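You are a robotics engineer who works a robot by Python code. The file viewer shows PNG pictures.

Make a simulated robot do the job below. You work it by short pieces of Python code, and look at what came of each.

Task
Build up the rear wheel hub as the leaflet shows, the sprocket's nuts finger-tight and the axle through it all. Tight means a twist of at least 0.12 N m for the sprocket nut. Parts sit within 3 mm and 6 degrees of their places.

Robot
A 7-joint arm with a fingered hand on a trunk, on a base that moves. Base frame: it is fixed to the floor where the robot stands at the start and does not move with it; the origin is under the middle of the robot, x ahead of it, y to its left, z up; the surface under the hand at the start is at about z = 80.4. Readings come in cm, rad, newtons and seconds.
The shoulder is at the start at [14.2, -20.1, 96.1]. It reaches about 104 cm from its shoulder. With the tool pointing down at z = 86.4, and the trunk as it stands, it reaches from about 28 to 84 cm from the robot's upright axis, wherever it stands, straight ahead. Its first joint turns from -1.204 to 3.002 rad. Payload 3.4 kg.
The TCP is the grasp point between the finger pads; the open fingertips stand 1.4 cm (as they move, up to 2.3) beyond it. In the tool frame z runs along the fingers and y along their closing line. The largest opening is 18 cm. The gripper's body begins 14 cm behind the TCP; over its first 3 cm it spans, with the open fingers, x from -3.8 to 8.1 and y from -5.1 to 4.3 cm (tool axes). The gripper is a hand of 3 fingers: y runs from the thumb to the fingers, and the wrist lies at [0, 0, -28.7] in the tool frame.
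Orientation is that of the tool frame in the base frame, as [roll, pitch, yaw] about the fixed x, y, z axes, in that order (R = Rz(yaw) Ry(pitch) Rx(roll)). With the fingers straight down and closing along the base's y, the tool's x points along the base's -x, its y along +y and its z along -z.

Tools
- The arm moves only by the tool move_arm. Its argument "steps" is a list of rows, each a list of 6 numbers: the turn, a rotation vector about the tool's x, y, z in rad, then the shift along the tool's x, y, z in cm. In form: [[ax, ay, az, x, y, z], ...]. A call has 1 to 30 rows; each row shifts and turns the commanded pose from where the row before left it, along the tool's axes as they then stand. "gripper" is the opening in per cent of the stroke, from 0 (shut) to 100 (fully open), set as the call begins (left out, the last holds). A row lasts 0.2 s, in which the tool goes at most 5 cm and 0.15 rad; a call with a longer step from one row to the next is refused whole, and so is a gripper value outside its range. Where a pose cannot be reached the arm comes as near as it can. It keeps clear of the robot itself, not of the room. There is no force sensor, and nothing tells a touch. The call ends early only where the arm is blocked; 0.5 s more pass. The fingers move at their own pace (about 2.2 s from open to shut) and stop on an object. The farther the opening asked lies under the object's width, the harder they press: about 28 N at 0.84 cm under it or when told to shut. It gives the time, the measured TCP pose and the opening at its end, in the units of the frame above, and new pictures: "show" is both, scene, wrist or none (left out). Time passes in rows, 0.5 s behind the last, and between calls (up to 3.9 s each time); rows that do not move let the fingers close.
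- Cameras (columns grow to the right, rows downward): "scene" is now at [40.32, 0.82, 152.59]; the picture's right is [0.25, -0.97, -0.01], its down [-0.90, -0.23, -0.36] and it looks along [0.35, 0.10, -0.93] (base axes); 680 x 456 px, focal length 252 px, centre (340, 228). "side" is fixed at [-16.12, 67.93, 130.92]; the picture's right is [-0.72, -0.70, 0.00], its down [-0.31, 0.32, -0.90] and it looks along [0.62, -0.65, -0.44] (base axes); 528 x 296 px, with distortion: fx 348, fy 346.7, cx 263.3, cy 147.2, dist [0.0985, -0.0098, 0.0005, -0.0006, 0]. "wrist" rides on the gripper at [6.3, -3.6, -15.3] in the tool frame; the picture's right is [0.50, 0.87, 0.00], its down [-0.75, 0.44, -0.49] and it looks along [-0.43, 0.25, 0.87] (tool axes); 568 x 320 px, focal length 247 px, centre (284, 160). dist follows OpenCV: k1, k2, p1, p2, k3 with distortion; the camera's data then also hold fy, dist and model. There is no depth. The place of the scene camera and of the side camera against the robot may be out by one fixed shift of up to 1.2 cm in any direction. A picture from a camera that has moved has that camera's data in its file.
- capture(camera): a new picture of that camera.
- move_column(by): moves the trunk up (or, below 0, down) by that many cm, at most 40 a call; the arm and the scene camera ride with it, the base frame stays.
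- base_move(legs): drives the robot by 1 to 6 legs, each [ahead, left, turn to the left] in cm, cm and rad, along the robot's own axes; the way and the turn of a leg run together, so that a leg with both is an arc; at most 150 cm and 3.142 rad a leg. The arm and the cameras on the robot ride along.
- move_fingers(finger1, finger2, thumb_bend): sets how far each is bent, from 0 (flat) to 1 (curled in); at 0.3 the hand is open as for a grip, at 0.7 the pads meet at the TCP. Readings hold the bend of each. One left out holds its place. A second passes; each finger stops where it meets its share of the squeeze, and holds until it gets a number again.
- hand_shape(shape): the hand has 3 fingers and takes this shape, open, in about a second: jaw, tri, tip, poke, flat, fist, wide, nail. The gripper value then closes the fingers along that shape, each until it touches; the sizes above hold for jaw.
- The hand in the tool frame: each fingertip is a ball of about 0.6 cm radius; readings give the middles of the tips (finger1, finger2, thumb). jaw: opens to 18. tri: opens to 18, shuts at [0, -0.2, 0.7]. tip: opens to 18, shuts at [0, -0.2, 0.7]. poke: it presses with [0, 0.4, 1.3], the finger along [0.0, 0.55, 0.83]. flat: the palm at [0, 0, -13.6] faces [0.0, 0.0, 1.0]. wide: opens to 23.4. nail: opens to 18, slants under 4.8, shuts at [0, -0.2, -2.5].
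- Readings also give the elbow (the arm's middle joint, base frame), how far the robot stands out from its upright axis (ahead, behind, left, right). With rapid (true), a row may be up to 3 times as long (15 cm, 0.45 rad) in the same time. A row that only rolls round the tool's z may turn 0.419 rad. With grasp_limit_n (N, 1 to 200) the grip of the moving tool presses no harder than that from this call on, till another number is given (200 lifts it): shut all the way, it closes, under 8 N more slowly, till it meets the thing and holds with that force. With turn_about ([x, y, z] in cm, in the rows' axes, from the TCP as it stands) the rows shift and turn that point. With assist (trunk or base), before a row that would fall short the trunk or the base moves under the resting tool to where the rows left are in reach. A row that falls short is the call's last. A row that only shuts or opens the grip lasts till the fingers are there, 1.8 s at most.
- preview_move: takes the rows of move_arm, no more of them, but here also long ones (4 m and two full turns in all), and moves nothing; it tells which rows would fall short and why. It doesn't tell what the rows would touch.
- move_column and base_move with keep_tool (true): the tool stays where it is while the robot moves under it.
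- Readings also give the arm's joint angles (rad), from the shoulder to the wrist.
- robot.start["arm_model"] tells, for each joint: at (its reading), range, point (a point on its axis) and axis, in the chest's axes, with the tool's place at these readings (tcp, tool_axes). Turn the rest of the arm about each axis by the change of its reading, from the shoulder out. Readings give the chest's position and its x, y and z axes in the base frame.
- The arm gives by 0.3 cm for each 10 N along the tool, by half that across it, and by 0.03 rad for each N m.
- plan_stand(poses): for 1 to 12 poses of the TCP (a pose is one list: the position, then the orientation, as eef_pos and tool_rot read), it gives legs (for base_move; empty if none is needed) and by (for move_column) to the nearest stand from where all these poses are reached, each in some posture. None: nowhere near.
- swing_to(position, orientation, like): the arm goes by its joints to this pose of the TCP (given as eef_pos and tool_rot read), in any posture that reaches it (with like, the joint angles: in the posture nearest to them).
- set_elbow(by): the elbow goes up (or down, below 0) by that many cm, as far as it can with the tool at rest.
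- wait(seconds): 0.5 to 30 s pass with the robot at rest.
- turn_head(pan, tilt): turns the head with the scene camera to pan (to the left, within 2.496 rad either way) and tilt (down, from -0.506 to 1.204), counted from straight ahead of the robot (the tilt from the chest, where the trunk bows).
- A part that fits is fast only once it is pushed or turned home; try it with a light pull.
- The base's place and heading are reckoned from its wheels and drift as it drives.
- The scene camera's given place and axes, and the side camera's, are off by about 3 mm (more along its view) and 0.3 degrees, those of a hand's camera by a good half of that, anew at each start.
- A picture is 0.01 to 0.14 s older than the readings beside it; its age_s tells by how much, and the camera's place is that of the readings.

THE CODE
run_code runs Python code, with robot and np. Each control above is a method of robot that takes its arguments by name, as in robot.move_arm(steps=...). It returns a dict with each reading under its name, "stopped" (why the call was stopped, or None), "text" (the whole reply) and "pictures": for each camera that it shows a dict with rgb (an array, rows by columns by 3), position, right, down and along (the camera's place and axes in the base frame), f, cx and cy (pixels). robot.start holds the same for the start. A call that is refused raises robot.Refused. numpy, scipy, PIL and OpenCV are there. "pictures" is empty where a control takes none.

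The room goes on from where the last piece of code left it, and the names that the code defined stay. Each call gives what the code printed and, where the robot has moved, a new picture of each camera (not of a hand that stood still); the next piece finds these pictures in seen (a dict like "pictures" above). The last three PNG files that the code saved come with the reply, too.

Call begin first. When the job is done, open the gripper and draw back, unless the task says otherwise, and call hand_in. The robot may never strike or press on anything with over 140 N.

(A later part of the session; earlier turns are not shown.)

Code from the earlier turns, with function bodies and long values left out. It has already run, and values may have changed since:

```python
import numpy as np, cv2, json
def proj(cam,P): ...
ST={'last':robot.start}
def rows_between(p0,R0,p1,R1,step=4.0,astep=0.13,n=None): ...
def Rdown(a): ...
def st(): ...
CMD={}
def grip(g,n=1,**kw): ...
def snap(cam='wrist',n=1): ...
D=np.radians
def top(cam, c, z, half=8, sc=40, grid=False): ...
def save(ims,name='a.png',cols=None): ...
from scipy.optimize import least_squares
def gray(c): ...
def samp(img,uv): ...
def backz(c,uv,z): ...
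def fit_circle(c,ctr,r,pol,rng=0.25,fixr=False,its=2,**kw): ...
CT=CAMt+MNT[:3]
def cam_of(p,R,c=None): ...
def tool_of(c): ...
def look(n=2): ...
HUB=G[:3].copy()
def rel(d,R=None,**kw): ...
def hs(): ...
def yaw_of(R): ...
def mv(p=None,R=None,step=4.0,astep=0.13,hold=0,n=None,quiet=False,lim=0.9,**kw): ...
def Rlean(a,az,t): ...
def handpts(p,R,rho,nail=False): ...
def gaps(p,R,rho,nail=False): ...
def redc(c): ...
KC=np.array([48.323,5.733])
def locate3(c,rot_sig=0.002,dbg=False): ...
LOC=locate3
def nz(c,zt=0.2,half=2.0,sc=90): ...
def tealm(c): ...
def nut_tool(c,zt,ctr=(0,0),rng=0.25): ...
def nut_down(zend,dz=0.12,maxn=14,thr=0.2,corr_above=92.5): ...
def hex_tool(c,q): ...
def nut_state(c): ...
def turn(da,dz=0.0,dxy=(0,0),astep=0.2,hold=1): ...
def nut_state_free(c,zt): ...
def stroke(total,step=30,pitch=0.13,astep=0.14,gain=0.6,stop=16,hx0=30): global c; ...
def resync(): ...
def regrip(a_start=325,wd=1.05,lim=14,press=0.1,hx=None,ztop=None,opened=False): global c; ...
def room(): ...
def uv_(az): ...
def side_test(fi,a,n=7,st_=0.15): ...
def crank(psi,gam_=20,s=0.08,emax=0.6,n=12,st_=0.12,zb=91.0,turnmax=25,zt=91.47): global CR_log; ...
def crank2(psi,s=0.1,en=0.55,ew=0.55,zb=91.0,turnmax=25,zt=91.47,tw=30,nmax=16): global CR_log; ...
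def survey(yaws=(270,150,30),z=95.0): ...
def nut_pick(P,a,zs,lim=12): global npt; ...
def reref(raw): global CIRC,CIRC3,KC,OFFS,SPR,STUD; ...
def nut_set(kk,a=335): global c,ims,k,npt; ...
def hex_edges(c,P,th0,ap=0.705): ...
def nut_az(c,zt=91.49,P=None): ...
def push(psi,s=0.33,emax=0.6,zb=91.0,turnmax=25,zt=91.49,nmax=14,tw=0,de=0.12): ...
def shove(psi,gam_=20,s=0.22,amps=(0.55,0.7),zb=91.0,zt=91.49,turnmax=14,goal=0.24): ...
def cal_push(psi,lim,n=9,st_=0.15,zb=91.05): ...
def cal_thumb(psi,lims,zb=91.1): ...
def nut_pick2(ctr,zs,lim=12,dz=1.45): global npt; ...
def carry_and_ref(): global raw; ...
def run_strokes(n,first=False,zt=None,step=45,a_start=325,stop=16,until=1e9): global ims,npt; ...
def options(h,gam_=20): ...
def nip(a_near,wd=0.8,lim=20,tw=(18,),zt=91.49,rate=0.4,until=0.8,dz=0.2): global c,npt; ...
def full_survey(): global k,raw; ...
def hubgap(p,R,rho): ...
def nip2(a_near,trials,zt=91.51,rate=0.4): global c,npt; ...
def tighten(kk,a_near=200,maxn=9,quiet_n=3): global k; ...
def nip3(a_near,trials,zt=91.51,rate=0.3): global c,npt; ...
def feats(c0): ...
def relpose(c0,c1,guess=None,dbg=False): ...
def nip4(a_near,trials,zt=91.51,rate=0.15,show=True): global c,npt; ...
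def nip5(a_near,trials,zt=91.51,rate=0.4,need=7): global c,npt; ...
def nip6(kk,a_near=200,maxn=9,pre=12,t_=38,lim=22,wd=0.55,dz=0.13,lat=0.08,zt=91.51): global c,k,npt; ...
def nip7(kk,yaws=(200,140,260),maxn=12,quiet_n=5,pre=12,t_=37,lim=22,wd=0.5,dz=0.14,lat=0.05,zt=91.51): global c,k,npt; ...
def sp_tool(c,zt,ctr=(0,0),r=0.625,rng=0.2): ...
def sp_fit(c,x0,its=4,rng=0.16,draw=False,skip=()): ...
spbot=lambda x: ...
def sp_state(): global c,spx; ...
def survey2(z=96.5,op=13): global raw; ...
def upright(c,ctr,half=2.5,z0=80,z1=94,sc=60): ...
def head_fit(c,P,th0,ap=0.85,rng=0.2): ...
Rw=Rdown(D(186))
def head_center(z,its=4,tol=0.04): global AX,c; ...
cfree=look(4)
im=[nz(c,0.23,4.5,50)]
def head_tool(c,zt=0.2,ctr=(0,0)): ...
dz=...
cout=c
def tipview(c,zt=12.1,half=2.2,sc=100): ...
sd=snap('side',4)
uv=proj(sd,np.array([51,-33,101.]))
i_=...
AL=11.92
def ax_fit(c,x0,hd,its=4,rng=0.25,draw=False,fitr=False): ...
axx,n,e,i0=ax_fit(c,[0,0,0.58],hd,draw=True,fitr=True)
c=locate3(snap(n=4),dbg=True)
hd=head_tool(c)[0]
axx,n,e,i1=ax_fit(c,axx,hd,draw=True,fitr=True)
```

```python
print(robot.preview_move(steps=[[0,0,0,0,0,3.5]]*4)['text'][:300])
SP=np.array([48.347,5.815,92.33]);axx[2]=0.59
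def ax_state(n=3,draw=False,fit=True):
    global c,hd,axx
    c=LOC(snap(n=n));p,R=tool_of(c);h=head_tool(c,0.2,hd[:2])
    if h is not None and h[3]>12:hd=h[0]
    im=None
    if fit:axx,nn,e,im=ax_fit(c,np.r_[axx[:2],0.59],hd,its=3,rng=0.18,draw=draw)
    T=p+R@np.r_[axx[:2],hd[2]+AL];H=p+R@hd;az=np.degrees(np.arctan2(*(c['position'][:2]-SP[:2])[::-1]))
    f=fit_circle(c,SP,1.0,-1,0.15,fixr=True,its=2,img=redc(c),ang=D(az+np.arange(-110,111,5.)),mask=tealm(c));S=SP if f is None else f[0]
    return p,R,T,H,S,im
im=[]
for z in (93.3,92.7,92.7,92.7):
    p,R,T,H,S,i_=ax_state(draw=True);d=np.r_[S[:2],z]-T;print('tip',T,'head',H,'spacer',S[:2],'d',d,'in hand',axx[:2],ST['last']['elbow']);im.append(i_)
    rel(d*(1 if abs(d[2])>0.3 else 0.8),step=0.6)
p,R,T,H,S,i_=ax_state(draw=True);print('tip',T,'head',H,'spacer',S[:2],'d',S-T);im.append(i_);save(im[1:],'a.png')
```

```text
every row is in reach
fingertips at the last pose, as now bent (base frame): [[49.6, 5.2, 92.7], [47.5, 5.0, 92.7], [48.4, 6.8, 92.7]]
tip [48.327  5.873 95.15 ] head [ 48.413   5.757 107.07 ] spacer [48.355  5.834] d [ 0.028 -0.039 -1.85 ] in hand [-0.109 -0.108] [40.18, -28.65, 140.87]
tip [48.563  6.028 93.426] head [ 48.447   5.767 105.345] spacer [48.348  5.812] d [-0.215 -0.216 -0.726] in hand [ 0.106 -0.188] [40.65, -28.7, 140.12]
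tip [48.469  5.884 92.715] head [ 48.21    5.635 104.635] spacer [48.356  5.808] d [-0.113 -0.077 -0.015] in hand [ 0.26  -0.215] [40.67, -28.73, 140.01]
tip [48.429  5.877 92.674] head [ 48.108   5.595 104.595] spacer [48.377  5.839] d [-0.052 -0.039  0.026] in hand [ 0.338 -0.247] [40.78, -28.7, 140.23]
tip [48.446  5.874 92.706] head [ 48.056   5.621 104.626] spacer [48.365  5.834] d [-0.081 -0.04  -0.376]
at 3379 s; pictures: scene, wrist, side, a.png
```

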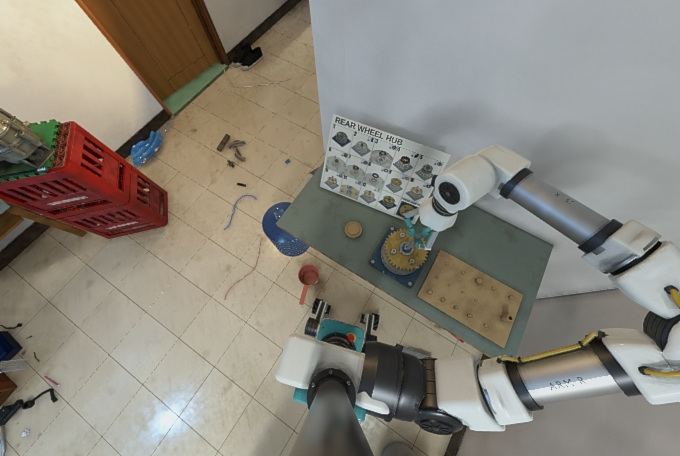

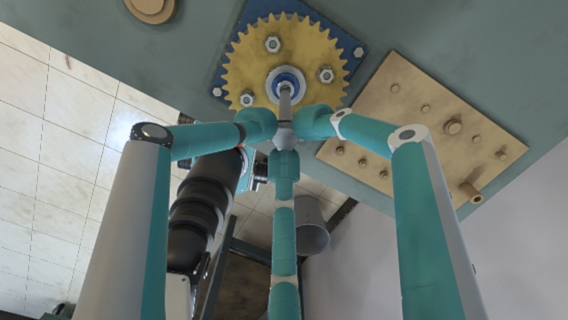

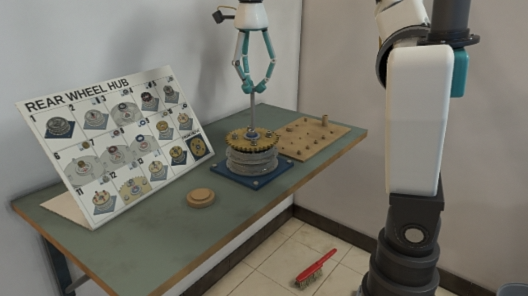

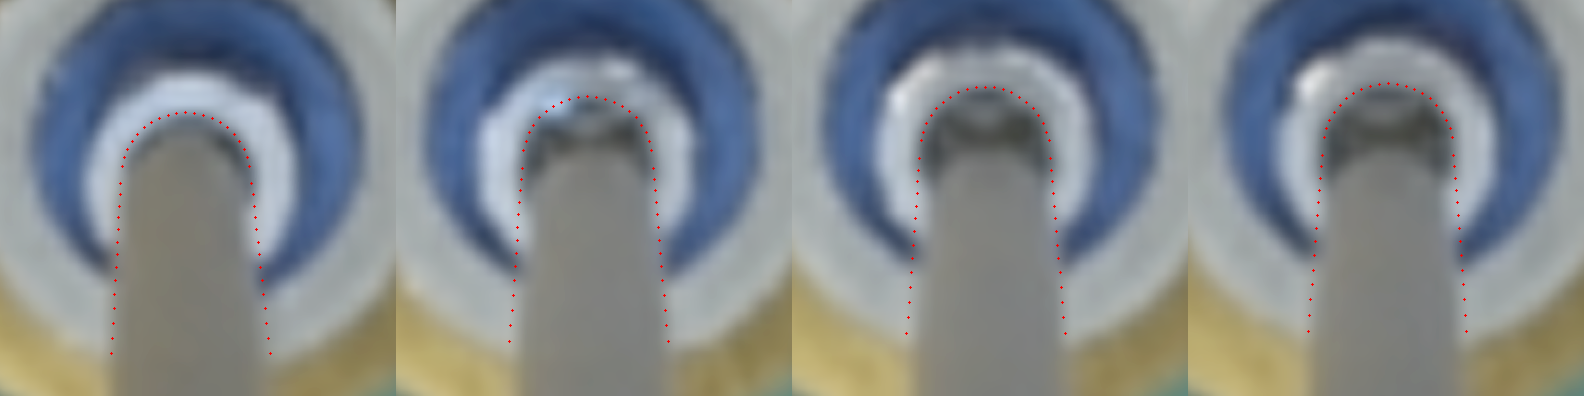

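```python
def ax_fit2(c,x0,hd,its=4,rng=0.25,draw=False,arc=True):
    cc=cam_of(np.zeros(3),Rdown(0),c);R0=Rdown(0);m=cv2.dilate(tealm(c).astype(np.uint8),np.ones((3,3),np.uint8))>0;x=np.array(x0[:2],float)
    ch=[c['rgb'][...,i].astype(np.float32) for i in range(3)];g=gray(c);na=13
    an=np.r_[330+np.linspace(-42,42,na),np.full(14,330-85.),np.full(14,330+85.)];up=np.r_[np.zeros(na),np.linspace(1.5,6,14),np.linspace(1.5,6,14)]
    def pts(x,r,idx):
        T=np.r_[x[:2],hd[2]+AL];o=T+(hd-T)[None]*(up[idx]/AL)[:,None];d=np.stack([np.cos(D(an[idx])),np.sin(D(an[idx])),0*an[idx]],-1)
        return (o[:,None]+d[:,None]*np.atleast_1d(r)[None,:,None])@R0.T
    al=np.arange(len(an))
    for it in range(its):
        t=np.linspace(-rng,rng,33);uv=proj(cc,pts(x,0.59+t,al));pl=np.linalg.norm(uv[:,1]-uv[:,0],axis=1)[:,None]
        G=np.sqrt(sum(np.gradient(samp(q,uv),axis=1)**2 for q in ch))/pl;G[:na]=-np.gradient(samp(g,uv),axis=1)[:na]/pl[:na]*1.7*arc;E=[]
        for i in al:
            j=G[i].argmax()
            if j in(0,32) or G[i,j]<5 or m[int(uv[i,j,1]),int(uv[i,j,0])]:continue
            n=uv[i,-1]-uv[i,0];w=np.clip(G[i]-0.75*G[i,j],0,None)*(np.abs(np.arange(33)-j)<11);E.append((i,(uv[i]*w[:,None]).sum(0)/w.sum(),n/np.linalg.norm(n)))
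        I=np.array([e[0] for e in E]);U=np.array([e[1] for e in E]);Nn=np.array([e[2] for e in E]);v=uv_(330)[:2]
        f=lambda y:np.r_[((proj(cc,pts(y,0.59,I))[:,0]-U)*Nn).sum(1),(y-x0[:2])*0.5,(y-x0[:2])@v*(0 if arc else 30)]
        s=least_squares(f,x,loss='cauchy',f_scale=0.2);x=s.x;rng=max(0.14,rng*0.75)
    im=None
    if draw:
        zt=hd[2]+AL;im=tipview(c,zt,1.8,110).copy();c2=cam_of(np.zeros(3),Rdown(D(150)),c)
        for q in backz(c2,proj(cc,pts(x,0.59,al))[:,0],-zt):cv2.circle(im,(int((1.8-q[1])*110),int((1.8-q[0])*110)),1,(255,0,0),-1)
    return x,(int((I<na).sum()),int((I>=na).sum())),round(float(np.median(np.abs(s.fun))),2),im
def ax_state(n=3,draw=True,arc=True):
    global c,hd,axx
    c=LOC(snap(n=n));p,R=tool_of(c);h=head_tool(c,0.2,hd[:2])
    if h is not None and h[3]>12:hd=h[0]
    axx,nn,e,im=ax_fit2(c,axx[:2],hd,its=3,rng=0.2,draw=draw,arc=arc)
    T=p+R@np.r_[axx[:2],hd[2]+AL];H=p+R@hd;az=np.degrees(np.arctan2(*(c['position'][:2]-SP[:2])[::-1]))
    f=fit_circle(c,SP,1.0,-1,0.15,fixr=True,its=2,img=redc(c),ang=D(az+np.arange(-110,111,5.)),mask=tealm(c));S=SP if f is None else f[0]
    return p,R,T,H,S,im
axx=np.array([-0.15,-0.05]);im=[]
for z in (94.3,94.3,94.3):
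    p,R,T,H,S,i_=ax_state();d=np.r_[S[:2],z]-T;print('tip',T,'head',H,'spacer',S[:2],'d',d,'in hand',axx,hd[:2]);im.append(i_)
    rel(d*(1 if abs(d[2])>0.3 else 0.8),step=0.6)
p,R,T,H,S,i_=ax_state();print('tip',T,'head',H,'spacer',S[:2],'d',S-T,axx);im.append(i_);save(im,'a.png')
```

```text
tip [47.944  5.53  92.712] head [ 48.053   5.62  104.632] spacer [48.365  5.831] d [0.421 0.301 1.588] in hand [-0.134  0.084] [-0.038 -0.004]
tip [48.357  5.706 94.242] head [ 48.5     5.805 106.162] spacer [48.34   5.808] d [-0.018  0.102  0.058] in hand [-0.162  0.099] [-0.037 -0.007]
tip [48.386  5.795 94.302] head [ 48.529   5.903 106.222] spacer [48.353  5.835] d [-0.033  0.04  -0.002] in hand [-0.164  0.102] [-0.036 -0.001]
tip [48.349  5.821 94.237] head [ 48.488   5.933 106.157] spacer [48.355  5.83 ] d [ 0.007  0.009 -1.907] [-0.163  0.104]
at 3382 s; pictures: scene, wrist, side, a.png
```

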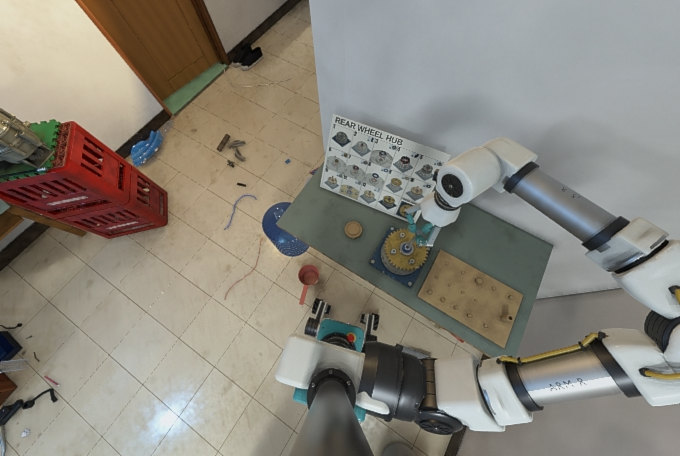

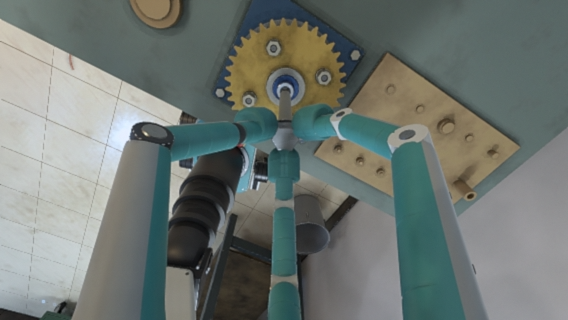

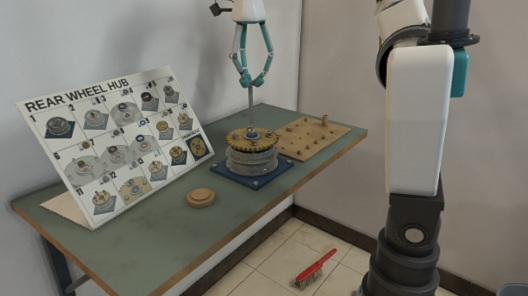

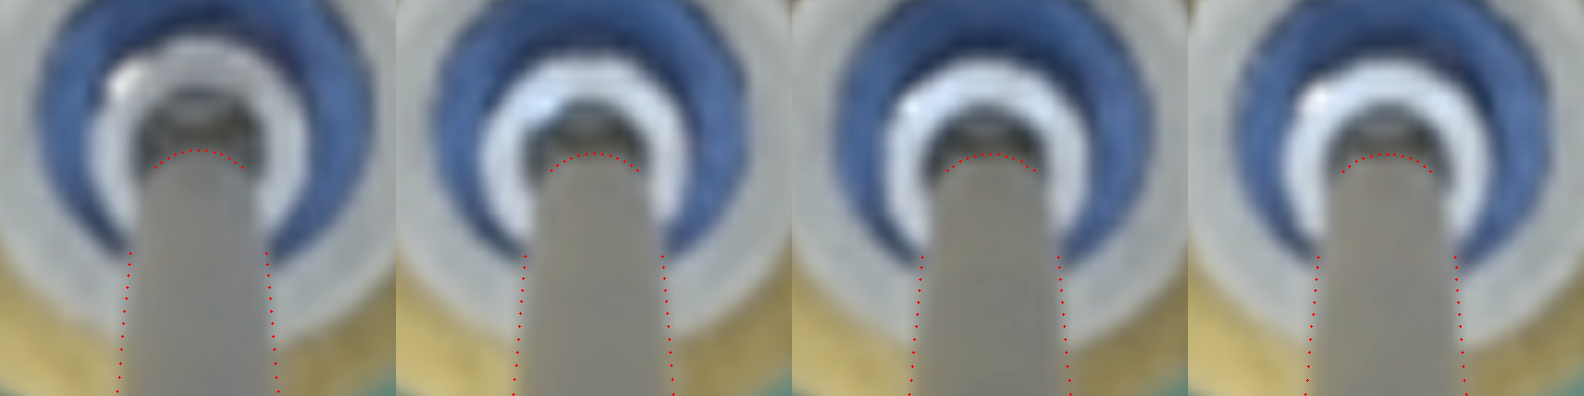

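```python
sd=snap('side',12)
i_=upright(sd,SP,3,89,106,50);i2=upright(sd,SP,2,91,97,142)[:850];save([i_,i2],'a.png')
v=sd['position'][:2]-SP[:2];v/=np.linalg.norm(v);w=np.array([-v[1],v[0]]);print('w',w)
def side_line(sd,zs,half=1.5):
    s=np.linspace(-half,half,61);out=[]
    for z in zs:
        Z=z+np.linspace(-0.3,0.3,5);P=np.stack([SP[0]+w[0]*s[None]+0*Z[:,None],SP[1]+w[1]*s[None]+0*Z[:,None],Z[:,None]+0*s[None]],-1);uv=proj(sd,P)
        G=np.sqrt(sum(np.gradient(samp(sd['rgb'][...,i].astype(np.float32),uv).mean(0))**2 for i in range(3)))
        e=[]
        for sl in (slice(4,30),slice(31,57)):
            g=G[sl];ww=np.clip(g-0.6*g.max(),0,None);e.append((s[sl]*ww).sum()/ww.sum())
        out.append((z,round((e[0]+e[1])/2,3),round(e[1]-e[0],2)))
    return out
for o in side_line(sd,[91.2,91.6,92.0,94.6,95.2,96,97,98,99,100,101,102,103]):print(o)
print('wrist says',(T[:2]-SP[:2])@w,(H[:2]-SP[:2])@w)
```

```text
w [-0.694 -0.72 ]
(91.2, np.float64(0.084), np.float64(2.4))
(91.6, np.float64(-0.014), np.float64(2.55))
(92.0, np.float64(-0.197), np.float64(1.09))
(94.6, np.float64(-0.14), np.float64(0.89))
(95.2, np.float64(-0.096), np.float64(0.99))
(96, np.float64(-0.135), np.float64(0.91))
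(97, np.float64(0.036), np.float64(1.61))
(98, np.float64(-0.137), np.float64(0.78))
(99, np.float64(-0.261), np.float64(1.22))
(100, np.float64(-0.188), np.float64(1.08))
(101, np.float64(-0.193), np.float64(1.11))
(102, np.float64(-0.215), np.float64(1.19))
(103, np.float64(-0.256), np.float64(1.24))
wrist says -0.005160818244043417 -0.1827205052169519
at 3382 s; pictures: a.png
```

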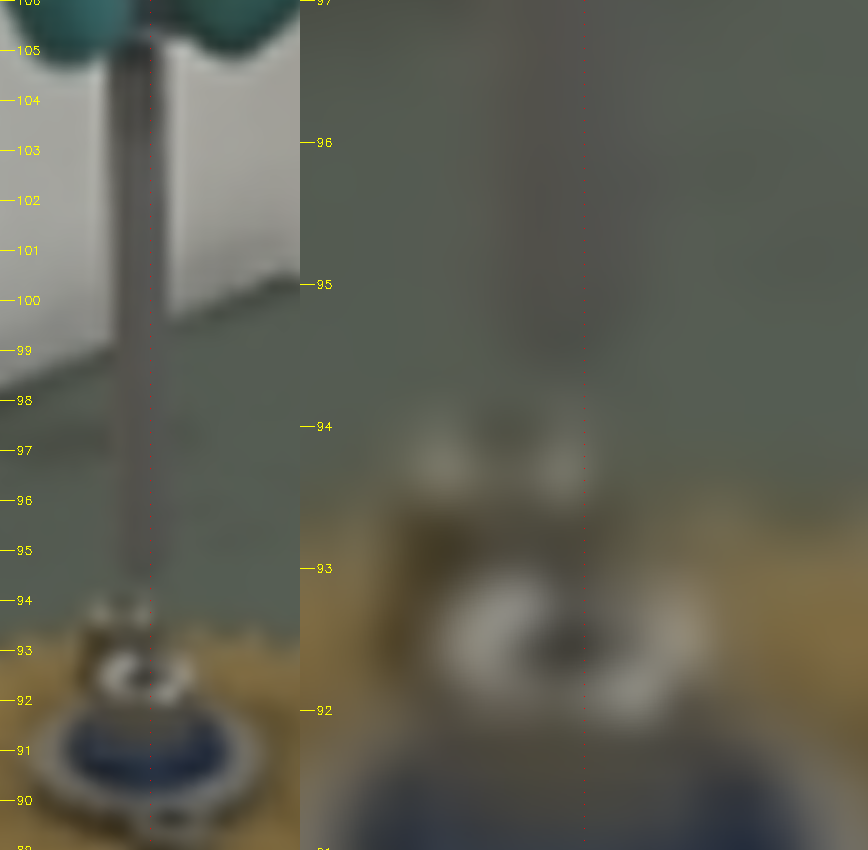

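```python
AL=11.82;im=[];lag=[];Z=[]
for i in range(22):
    arc=(i==0) or T[2]+dz>93.0
    p,R,T,H,S,i_=ax_state(n=2,arc=arc);S=(S+SP)/2;d=S[:2]-T[:2];lag.append(p[2]-CMD['p'][2]);im.append(cv2.resize(i_,(264,264),interpolation=cv2.INTER_AREA))
    print('tip',T,'d',d,'head',H[:2],'in hand',axx,'lag',round(lag[-1]-min(lag),2))
    if T[2]<91.75 or (T[2]<92.6 and lag[-1]-min(lag)>0.22):break
    e=np.linalg.norm(d)
    if T[2]>93.5:dz=-0.55
    elif T[2]>92.75:dz=-0.25
    elif T[2]>92.35:dz=-0.16 if e<0.04 else 0
    else:dz=-0.14
    rel(np.r_[np.clip(d*0.7,-0.08,0.08)*(T[2]>92.35),dz],hold=1)
save(im,'a.png',cols=6)
```

```text
tip [48.364  5.825 94.338] d [-0.015 -0.008] head [48.483  5.921] in hand [-0.141  0.093] lag 0.0
tip [48.36   5.816 93.906] d [-0.01  -0.007] head [48.493  5.908] in hand [-0.153  0.087] lag 0.12
tip [48.356  5.827 93.305] d [-0.001 -0.006] head [48.473  5.93 ] in hand [-0.141  0.089] lag 0.07
tip [48.383  5.859 93.111] d [-0.02  -0.031] head [48.483  5.897] in hand [-0.129  0.044] lag 0.12
tip [48.312  5.883 92.882] d [ 0.039 -0.071] head [48.43   5.933] in hand [-0.133  0.038] lag 0.14
tip [48.326  5.807 92.715] d [0.031 0.018] head [48.437  5.854] in hand [-0.134  0.038] lag 0.23
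tip [48.439  5.805 92.498] d [-0.083  0.009] head [48.561  5.871] in hand [-0.132  0.042] lag 0.17
tip [48.385  5.837 92.475] d [-0.031 -0.016] head [48.494  5.902] in hand [-0.131  0.045] lag 0.15
tip [48.345  5.862 92.299] d [ 0.01  -0.034] head [48.457  5.933] in hand [-0.128  0.05 ] lag 0.13
tip [48.328  5.868 92.182] d [ 0.03  -0.048] head [48.422  5.97 ] in hand [-0.113  0.075] lag 0.15
tip [48.356  5.801 92.03 ] d [0.009 0.036] head [48.443  5.908] in hand [-0.103  0.094] lag 0.14
tip [48.313  5.832 91.852] d [ 0.065 -0.004] head [48.385  5.965] in hand [-0.081  0.131] lag 0.1
tip [48.299  5.818 91.706] d [0.075 0.008] head [48.385  5.907] in hand [-0.1    0.099] lag 0.1
at 3390 s; pictures: scene, wrist, side, a.png
```

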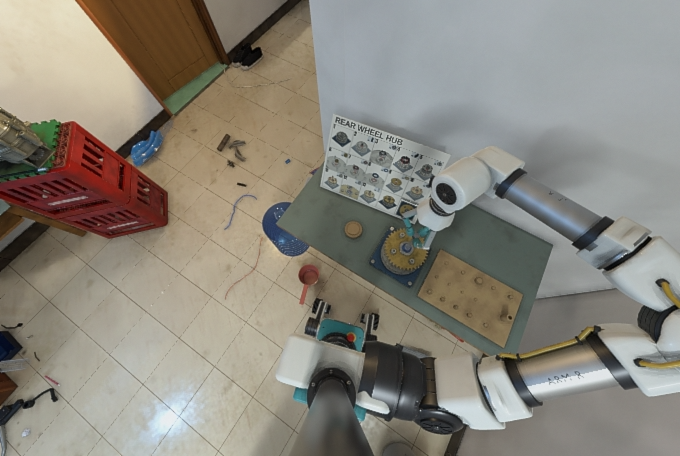

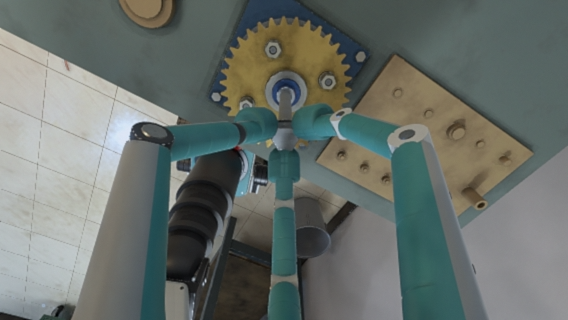

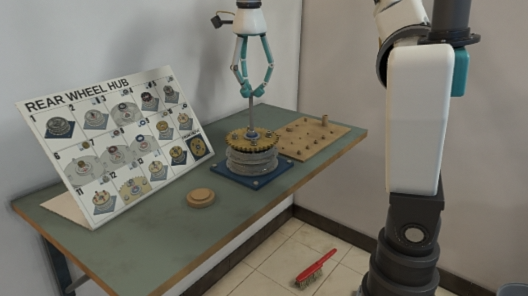

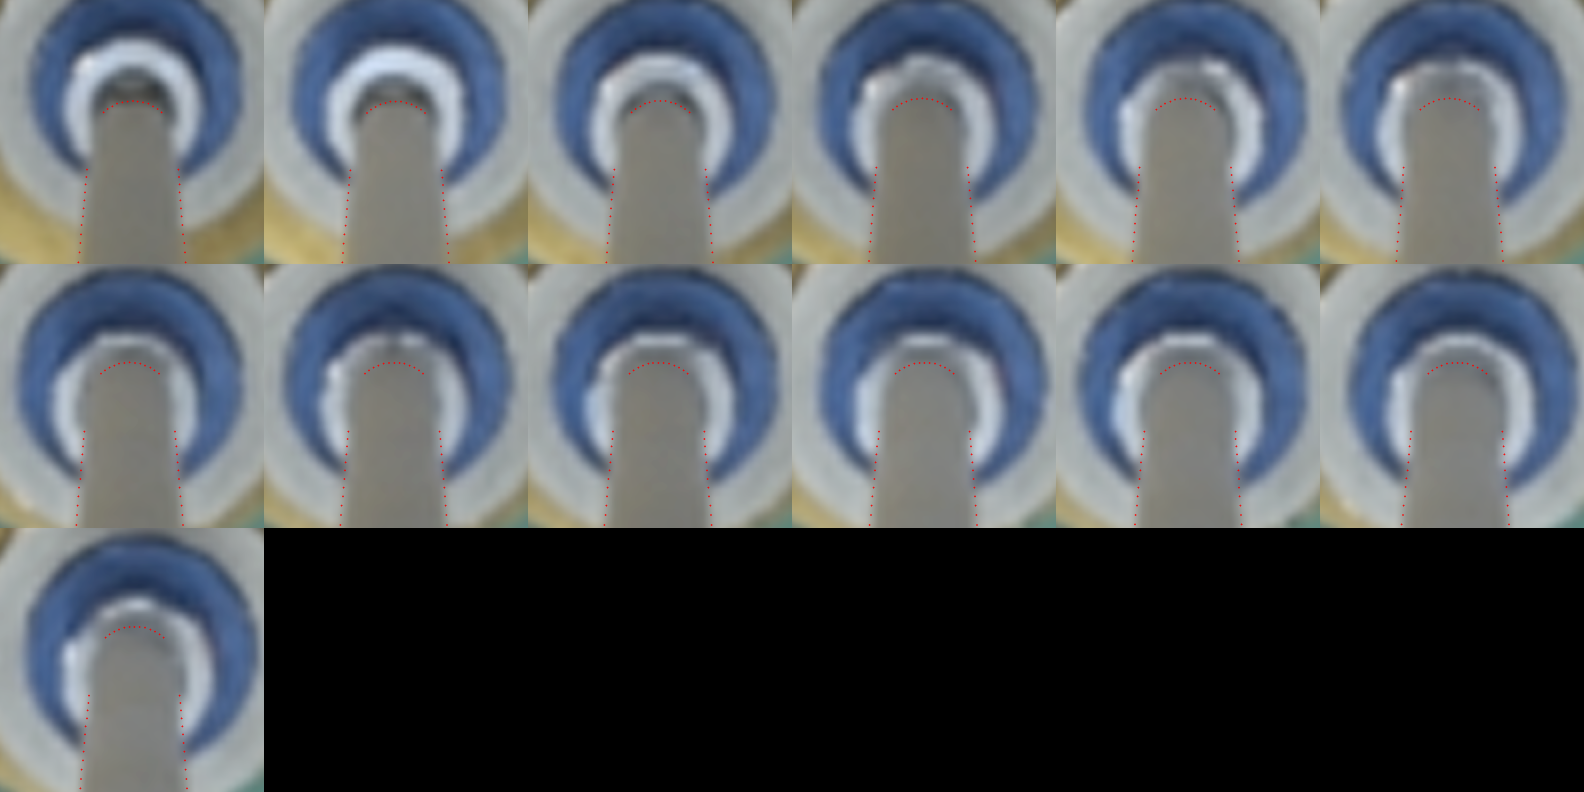

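```python
print(hd,head_tool(c,0.2,hd[:2]),p);hs();hd0=hd.copy();im=[nz(c,0.2,1.8,70)];lag=[]
def ax_down(zend,dz=0.25,maxn=12,thr=0.25,tgt=None):
    global c,hd
    lag=[];tgt=np.array([48.345,5.808]) if tgt is None else tgt
    for i in range(maxn):
        c=LOC(snap(n=1));p,R=tool_of(c);h=head_tool(c,0.2,hd[:2]);hd=h[0] if h is not None and h[3]>12 else hd
        H=p+R@hd;d=tgt-H[:2];lag.append(p[2]-CMD['p'][2]);slid=-(hd[:2]-hd0[:2])@uv_(330)[:2]/0.47
        print(f'tip z {H[2]-AL:.2f} head {H} d {d} slid {slid:.2f} lag {lag[-1]-min(lag):.2f} ap {h[2] if h else 0}')
        if H[2]-AL<zend or lag[-1]-min(lag)>thr or slid>0.35:break
        rel(np.r_[np.clip(d*0.6,-0.06,0.06),-dz],hold=1)
    im.append(nz(c,0.2,1.8,70));return H[2]-AL,lag[-1]-min(lag),slid
print(ax_down(89.8,0.2,14));save(im,'a.png')
```

```text
[-0.034 -0.     0.2  ] (array([-0.034, -0.   ,  0.2  ]), np.float64(29.7), np.float64(0.81), 18) [ 48.419   5.91  103.726]
w 1.67 bend [0.68, 0.68, 0.67] tips [[1.06, 0.56, 0.68], [-1.07, 0.69, 0.61], [0.01, -1.19, 0.49]]
tip z 91.71 head [ 48.377   5.906 103.535] d [-0.032 -0.098] slid -0.01 lag 0.00 ap 0.808
tip z 91.55 head [ 48.405   5.846 103.37 ] d [-0.06  -0.038] slid -0.01 lag 0.04 ap 0.802
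tip z 91.30 head [ 48.417   5.786 103.125] d [-0.072  0.022] slid -0.00 lag 0.00 ap 0.803
tip z 91.10 head [ 48.348   5.787 102.916] d [-0.003  0.021] slid 0.02 lag 0.00 ap 0.803
tip z 90.89 head [ 48.324   5.8   102.71 ] d [0.021 0.008] slid 0.02 lag 0.00 ap 0.805
tip z 90.70 head [ 48.382   5.781 102.517] d [-0.037  0.027] slid 0.03 lag 0.01 ap 0.808
tip z 90.57 head [ 48.358   5.86  102.389] d [-0.013 -0.052] slid 0.03 lag 0.08 ap 0.812
tip z 90.34 head [ 48.28    5.734 102.157] d [0.065 0.074] slid 0.04 lag 0.05 ap 0.812
tip z 90.08 head [ 48.331   5.837 101.902] d [ 0.014 -0.029] slid 0.02 lag 0.00 ap 0.801
tip z 89.96 head [ 48.322   5.744 101.779] d [0.023 0.064] slid 0.05 lag 0.08 ap 0.818
tip z 89.79 head [ 48.368   5.826 101.614] d [-0.023 -0.018] slid 0.02 lag 0.11 ap 0.81
(np.float64(89.7938761293797), np.float64(0.11161814902418143), np.float64(0.01730001394848943))
at 3396 s; pictures: scene, wrist, side, a.png
```

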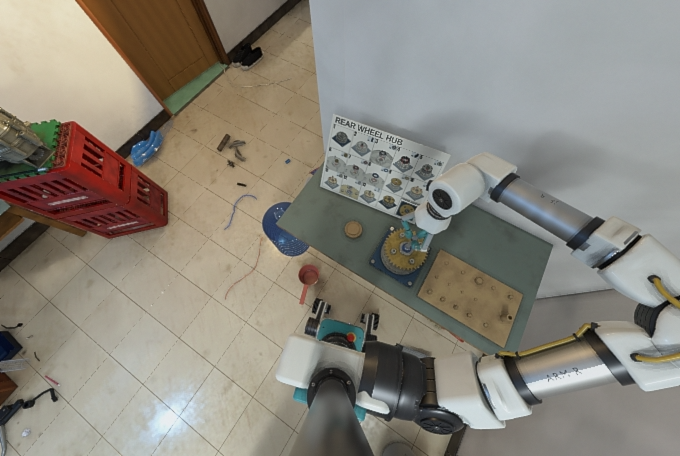

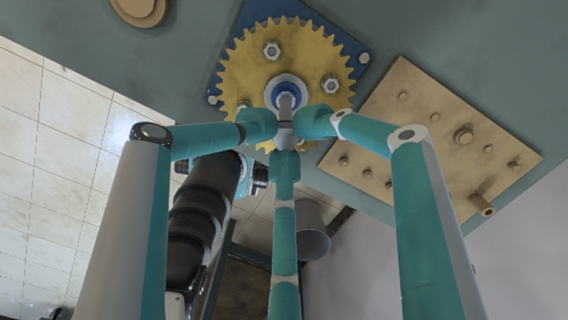

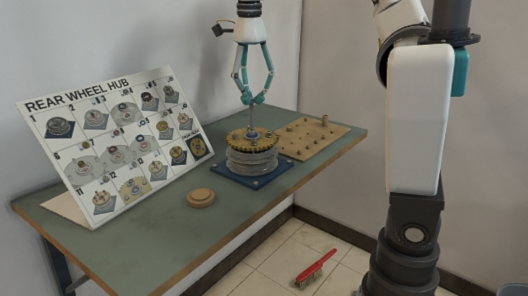

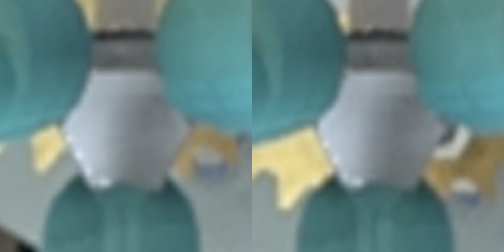

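```python
im=[];print(ax_down(82.2,0.25,40,thr=0.3));save(im,'a.png');print(ST['last']['elbow'],ST['last']['joint angles'])
```

```text
tip z 89.79 head [ 48.371   5.815 101.608] d [-0.026 -0.007] slid 0.03 lag 0.00 ap 0.817
tip z 89.53 head [ 48.369   5.787 101.352] d [-0.024  0.021] slid 0.04 lag 0.00 ap 0.819
tip z 89.29 head [ 48.321   5.805 101.113] d [0.024 0.003] slid 0.03 lag 0.01 ap 0.818
tip z 89.01 head [ 48.366   5.861 100.826] d [-0.021 -0.053] slid 0.05 lag 0.00 ap 0.82
tip z 88.75 head [ 48.356   5.742 100.572] d [-0.011  0.066] slid 0.16 lag 0.00 ap 0.87
tip z 88.42 head [ 48.31    5.889 100.235] d [ 0.035 -0.081] slid 0.01 lag 0.00 ap 0.801
tip z 88.24 head [ 48.378   5.886 100.056] d [-0.033 -0.078] slid 0.01 lag 0.07 ap 0.805
tip z 87.97 head [48.391  5.825 99.788] d [-0.046 -0.017] slid -0.01 lag 0.05 ap 0.792
tip z 87.80 head [48.387  5.782 99.622] d [-0.042  0.026] slid -0.00 lag 0.14 ap 0.791
tip z 87.55 head [48.326  5.758 99.367] d [0.019 0.05 ] slid 0.07 lag 0.13 ap 0.819
tip z 87.31 head [48.276  5.704 99.126] d [0.069 0.104] slid 0.13 lag 0.14 ap 0.851
tip z 87.01 head [48.371  5.85  98.828] d [-0.026 -0.042] slid -0.03 lag 0.09 ap 0.815
tip z 86.77 head [48.366  5.869 98.593] d [-0.021 -0.061] slid -0.00 lag 0.11 ap 0.812
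tip z 86.60 head [48.371  5.868 98.422] d [-0.026 -0.06 ] slid 0.00 lag 0.19 ap 0.814
tip z 86.24 head [48.282  5.817 98.062] d [ 0.063 -0.009] slid 0.02 lag 0.08 ap 0.813
tip z 85.99 head [48.352  5.796 97.81 ] d [-0.007  0.012] slid 0.02 lag 0.07 ap 0.82
tip z 85.77 head [48.34   5.739 97.59 ] d [0.005 0.069] slid 0.04 lag 0.10 ap 0.822
tip z 85.54 head [48.295  5.77  97.356] d [0.05  0.038] slid 0.05 lag 0.12 ap 0.82
tip z 85.32 head [48.31   5.838 97.136] d [ 0.035 -0.03 ] slid 0.03 lag 0.15 ap 0.819
tip z 84.97 head [48.406  5.841 96.791] d [-0.061 -0.033] slid 0.02 lag 0.06 ap 0.821
tip z 84.70 head [48.359  5.818 96.522] d [-0.014 -0.01 ] slid 0.01 lag 0.04 ap 0.82
tip z 84.46 head [48.361  5.789 96.279] d [-0.016  0.019] slid 0.01 lag 0.04 ap 0.819
tip z 84.26 head [48.355  5.821 96.081] d [-0.01  -0.013] slid 0.01 lag 0.10 ap 0.818
tip z 84.06 head [48.323  5.836 95.884] d [ 0.022 -0.028] slid 0.03 lag 0.15 ap 0.817
tip z 83.75 head [48.304  5.815 95.567] d [ 0.041 -0.007] slid 0.01 lag 0.08 ap 0.817
tip z 83.51 head [48.362  5.832 95.332] d [-0.017 -0.024] slid 0.00 lag 0.10 ap 0.816
tip z 83.28 head [48.347  5.79  95.105] d [-0.002  0.018] slid 0.01 lag 0.12 ap 0.816
tip z 83.03 head [48.342  5.767 94.85 ] d [0.003 0.041] slid -0.00 lag 0.11 ap 0.806
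tip z 82.86 head [48.371  5.735 94.685] d [-0.026  0.073] slid 0.10 lag 0.20 ap 0.865
tip z 82.51 head [48.317  5.696 94.333] d [0.028 0.112] slid 0.15 lag 0.10 ap 0.877
tip z 82.33 head [48.345  5.731 94.155] d [-0.     0.077] slid 0.12 lag 0.17 ap 0.861
tip z 82.12 head [48.313  5.809 93.936] d [ 0.032 -0.001] slid 0.08 lag 0.20 ap 0.823
(np.float64(82.11639581607236), np.float64(0.20097141587442025), np.float64(0.0803220297888882))
[45.2, -26.95, 136.36] [-0.609, 2.435, 0.742, 2.059, -1.089, 1.154, -0.284]
at 3417 s; pictures: scene, wrist, side, a.png
```

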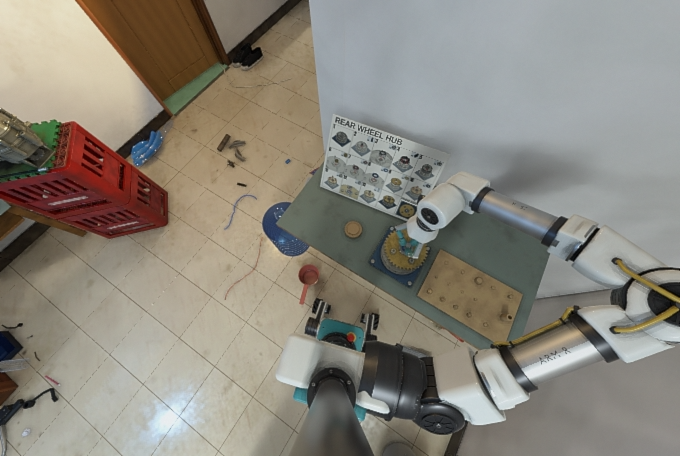

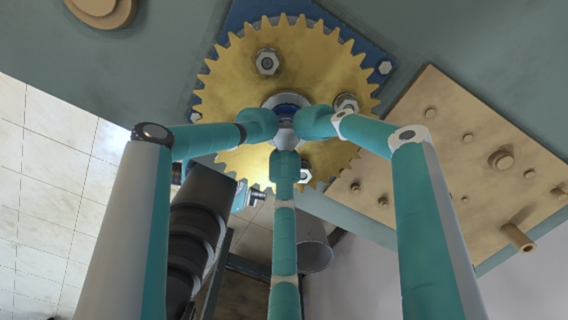

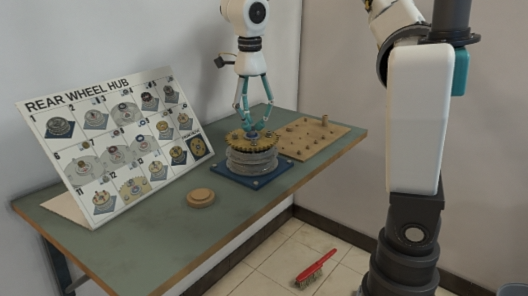

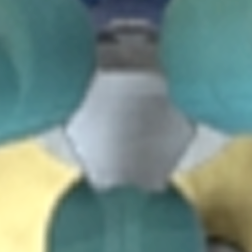

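```python
im=[];print(ax_down(80.9,0.12,12,thr=0.28));save(im,'a.png');hs()
```

```text
tip z 82.12 head [48.319  5.813 93.939] d [ 0.026 -0.005] slid 0.06 lag 0.00 ap 0.822
tip z 81.90 head [48.355  5.864 93.719] d [-0.01  -0.056] slid -0.01 lag 0.00 ap 0.797
tip z 81.87 head [48.342  5.864 93.693] d [ 0.003 -0.056] slid -0.03 lag 0.09 ap 0.792
tip z 81.73 head [48.383  5.806 93.548] d [-0.038  0.002] slid 0.03 lag 0.07 ap 0.822
tip z 81.71 head [48.346  5.827 93.527] d [-0.001 -0.019] slid -0.01 lag 0.17 ap 0.81
tip z 81.70 head [48.319  5.841 93.518] d [ 0.026 -0.033] slid -0.00 lag 0.28 ap 0.799
tip z 81.67 head [48.344  5.845 93.487] d [ 0.001 -0.037] slid 0.02 lag 0.37 ap 0.802
(np.float64(81.66693883175287), np.float64(0.36819703751362454), np.float64(0.020079717309221527))
w 1.73 bend [0.68, 0.68, 0.66] tips [[1.0, 0.52, 0.65], [-1.03, 0.55, 0.56], [0.01, -1.12, 0.63]]
at 3421 s; pictures: scene, wrist, side, a.png
```

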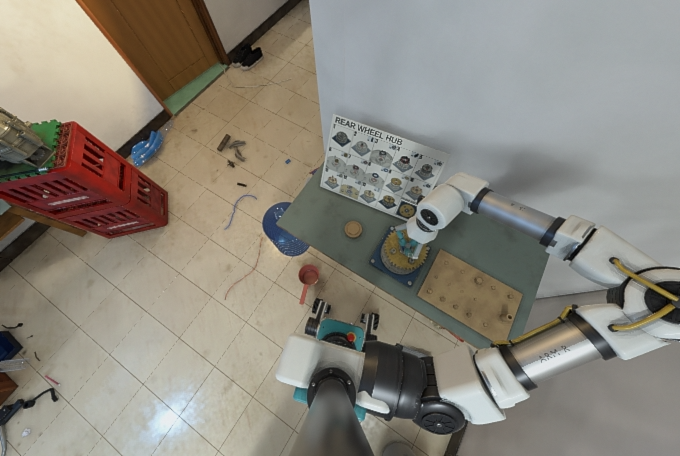

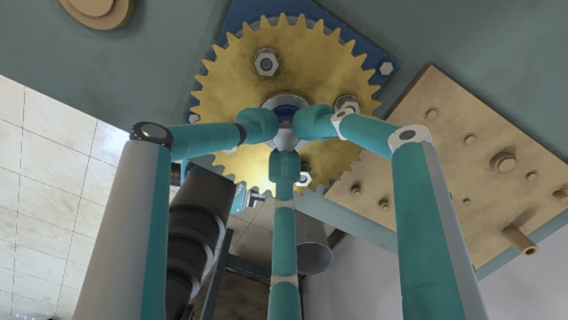

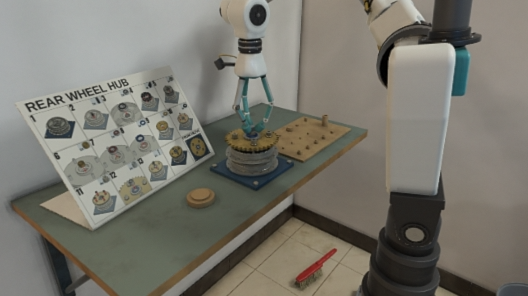

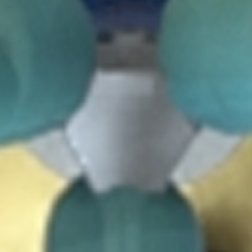

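```python
rel([0,0,0.25],hold=0);grip(3.4/18*100,2);rel([0,0,3.0],step=0.8);resync()
raw=survey2(97.0);V=[LOC(c) for c in raw]
for z in (93.4,93.5,93.6):
    H=[head_fit(c,[48.345,5.81,z],36,ap=0.82) for c in V];print(z,[(h[0][:2].round(2),round(h[1],1),round(h[2],3),h[3]) for h in H],np.std([h[0][:2] for h in H],0))
save([top(c,KC,93.5,3.2,80) for c in V],'b.png');print(ST['last']['elbow'],ST['last']['joint angles'],np.degrees(yaw_of(CMD['R']))%360)
```

```text
93.4 [(array([48.4 ,  5.77]), np.float64(34.4), np.float64(0.859), 42), (array([48.28,  5.8 ]), np.float64(34.5), np.float64(0.841), 40), (array([48.36,  5.88]), np.float64(34.2), np.float64(0.856), 40)] [0.049 0.047]
93.5 [(array([48.38,  5.8 ]), np.float64(34.5), np.float64(0.854), 41), (array([48.32,  5.81]), np.float64(34.6), np.float64(0.836), 40), (array([48.36,  5.84]), np.float64(34.2), np.float64(0.852), 40)] [0.024 0.019]
93.6 [(array([48.35,  5.82]), np.float64(34.5), np.float64(0.85), 41), (array([48.35,  5.82]), np.float64(34.7), np.float64(0.832), 40), (array([48.36,  5.8 ]), np.float64(34.2), np.float64(0.847), 40)] [0.003 0.009]
[43.92, -27.96, 136.95] [-0.546, 2.423, 0.752, 2.044, -1.03, 1.213, 1.876] 59.999999999999986
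at 3437 s; pictures: scene, wrist, side, b.png
```

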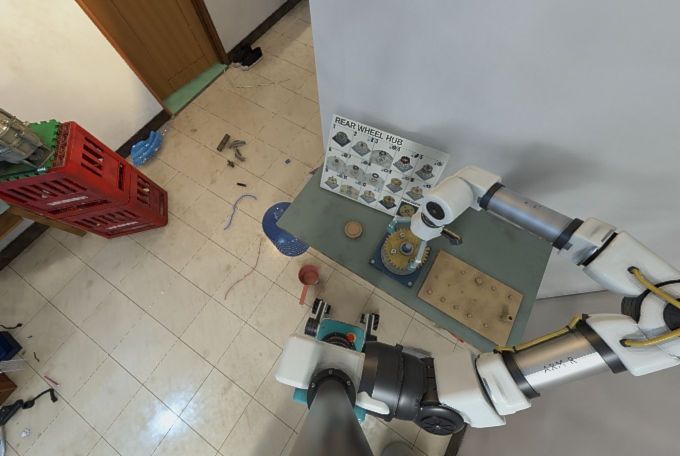

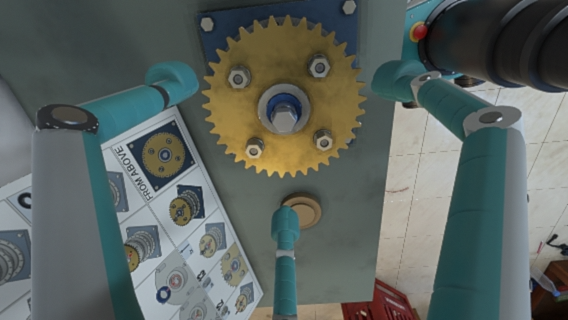

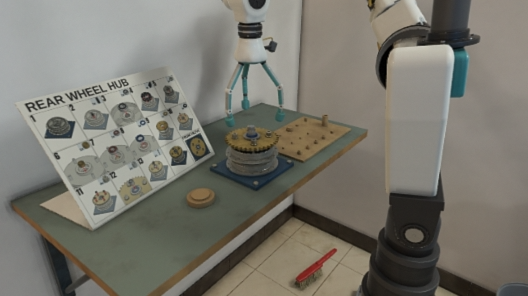

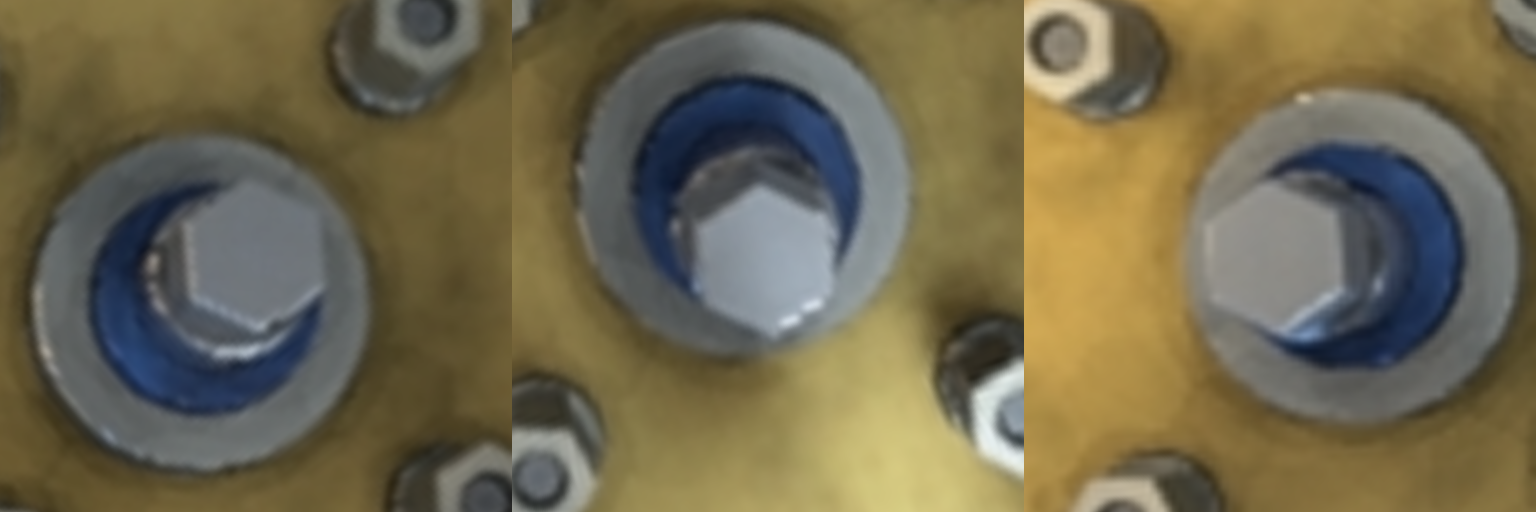

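```python
grip(9/18*100,1);LV=[]
for az,a in ((185,318),(275,48)):
    R=Rlean(D(a),D(az),D(38));p=np.r_[HUB[:2],0]+uv_(az)*5.5+[0,0,99.5]
    Hp=handpts(p,R,5.2);print(gaps(p,R,5.2),'lowest',min(q[2]-r for q,r in Hp),'cam',p+R@CT,'wrist',p+R@[0,0,-28.7])
    cam=cam_of(p,R,V[0]);print(proj(cam,np.array([48.35,5.81,92.3])))
for az,a in ((185,318),(275,48)):
    R=Rlean(D(a),D(az),D(30));p=np.r_[HUB[:2],0]+uv_(az)*13+[0,0,90.5]
    Hp=handpts(p,R,5.2);print(gaps(p,R,5.2),'lowest',min(q[2]-r for q,r in Hp),'hub',min(np.linalg.norm(q[:2]-HUB[:2])-r-7.6 for q,r in Hp if q[2]-r<92),'cam',p+R@CT,'wrist',p+R@[0,0,-28.7])
    cam=cam_of(p,R,V[0]);print(proj(cam,np.array([48.35,5.81,92.3])))
```

```text
{'leaf': np.float64(24.1), 'wall': np.float64(37.0), 'axle': np.float64(35.6)} lowest 95.90700771807185 cam [ 27.967   6.069 107.384] wrist [ 25.261   3.782 122.116]
[284.989 101.196]
{'leaf': np.float64(19.5), 'wall': np.float64(30.2), 'axle': np.float64(20.3)} lowest 95.90700771807185 cam [ 48.074 -14.575 107.384] wrist [ 50.361 -17.28  122.116]
[284.827 101.242]
{'leaf': np.float64(25.4), 'wall': np.float64(44.2), 'axle': np.float64(37.3)} lowest 87.29226259314105 hub 0.1808276729503282 cam [ 21.731   5.524 100.364] wrist [ 21.096   3.417 115.355]
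[317.782 218.522]
{'leaf': np.float64(19.2), 'wall': np.float64(30.3), 'axle': np.float64(11.4)} lowest 87.29226259314105 hub 0.18082767295032642 cam [ 48.619 -20.81  100.364] wrist [ 50.726 -21.445 115.355]
[317.63  218.555]
at 3439 s; pictures: scene, wrist, side
```

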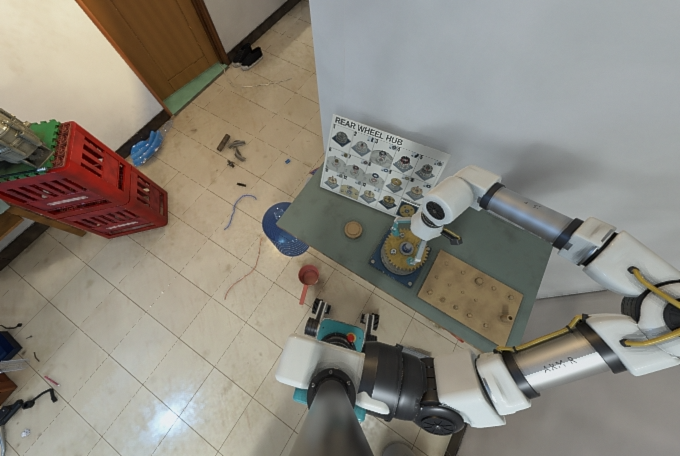

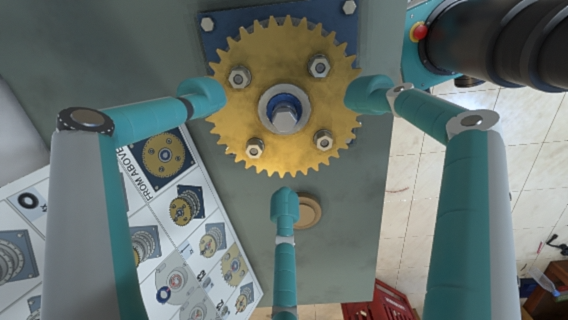

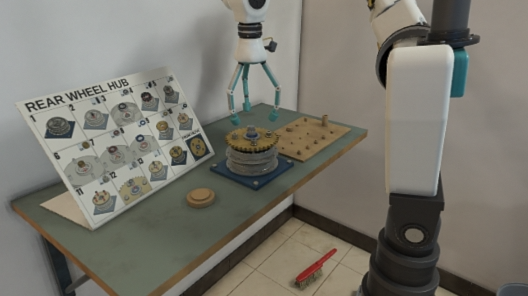

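```python
mv([48.5,2,100],Rdown(D(65)),quiet=True);grip(2.4/18*100,4)
az=275;R=Rlean(D(65),D(az),D(55));p=np.r_[HUB[:2],0]+uv_(az)*3.5+[0,0,96.2]
Hp=handpts(p,R,1.8);print('lowest',min(q[2]-r for q,r in Hp),'cam',p+R@CT,'wrist',p+R@[0,0,-28.7])
pv=robot.preview_move(steps=rows_between(CMD['p'],CMD['R'],p+[0,0,3],R,n=8)+rows_between(p+[0,0,3],R,p,R,n=1));print(pv['text'][:400])
if 'every row is in reach' in pv['text']:
    R1=Rlean(D(65),D(az),D(28));mv(p+[0,0,3.5],R1,quiet=True);print(ST['last']['elbow'])
    mv(p+[0,0,3.5],R,quiet=True);print(ST['last']['elbow']);mv(p,R,step=1.2,quiet=True,hold=2);c=look(10);clow=c;print(c['position'])
    save([np.clip(255*(upright(c,[48.35,5.81],6.5,88,95,100)/255.)**0.75*1.1,0,255).astype(np.uint8)],'a.png')
```

```text
lowest 94.36125965469418 cam [ 50.125 -14.226  99.174] wrist [ 50.696 -21.106 112.662]
every row is in reach
fingertips at the last pose, as now bent (base frame): [[47.1, 2.2, 95.1], [48.6, 3.9, 97.4], [50.2, 2.4, 95.1]]
[37.77, -44.43, 123.58]
[30.28, -49.53, 109.67]
[ 49.849 -14.257  99.24 ]
at 3446 s; pictures: scene, wrist, side, a.png
```

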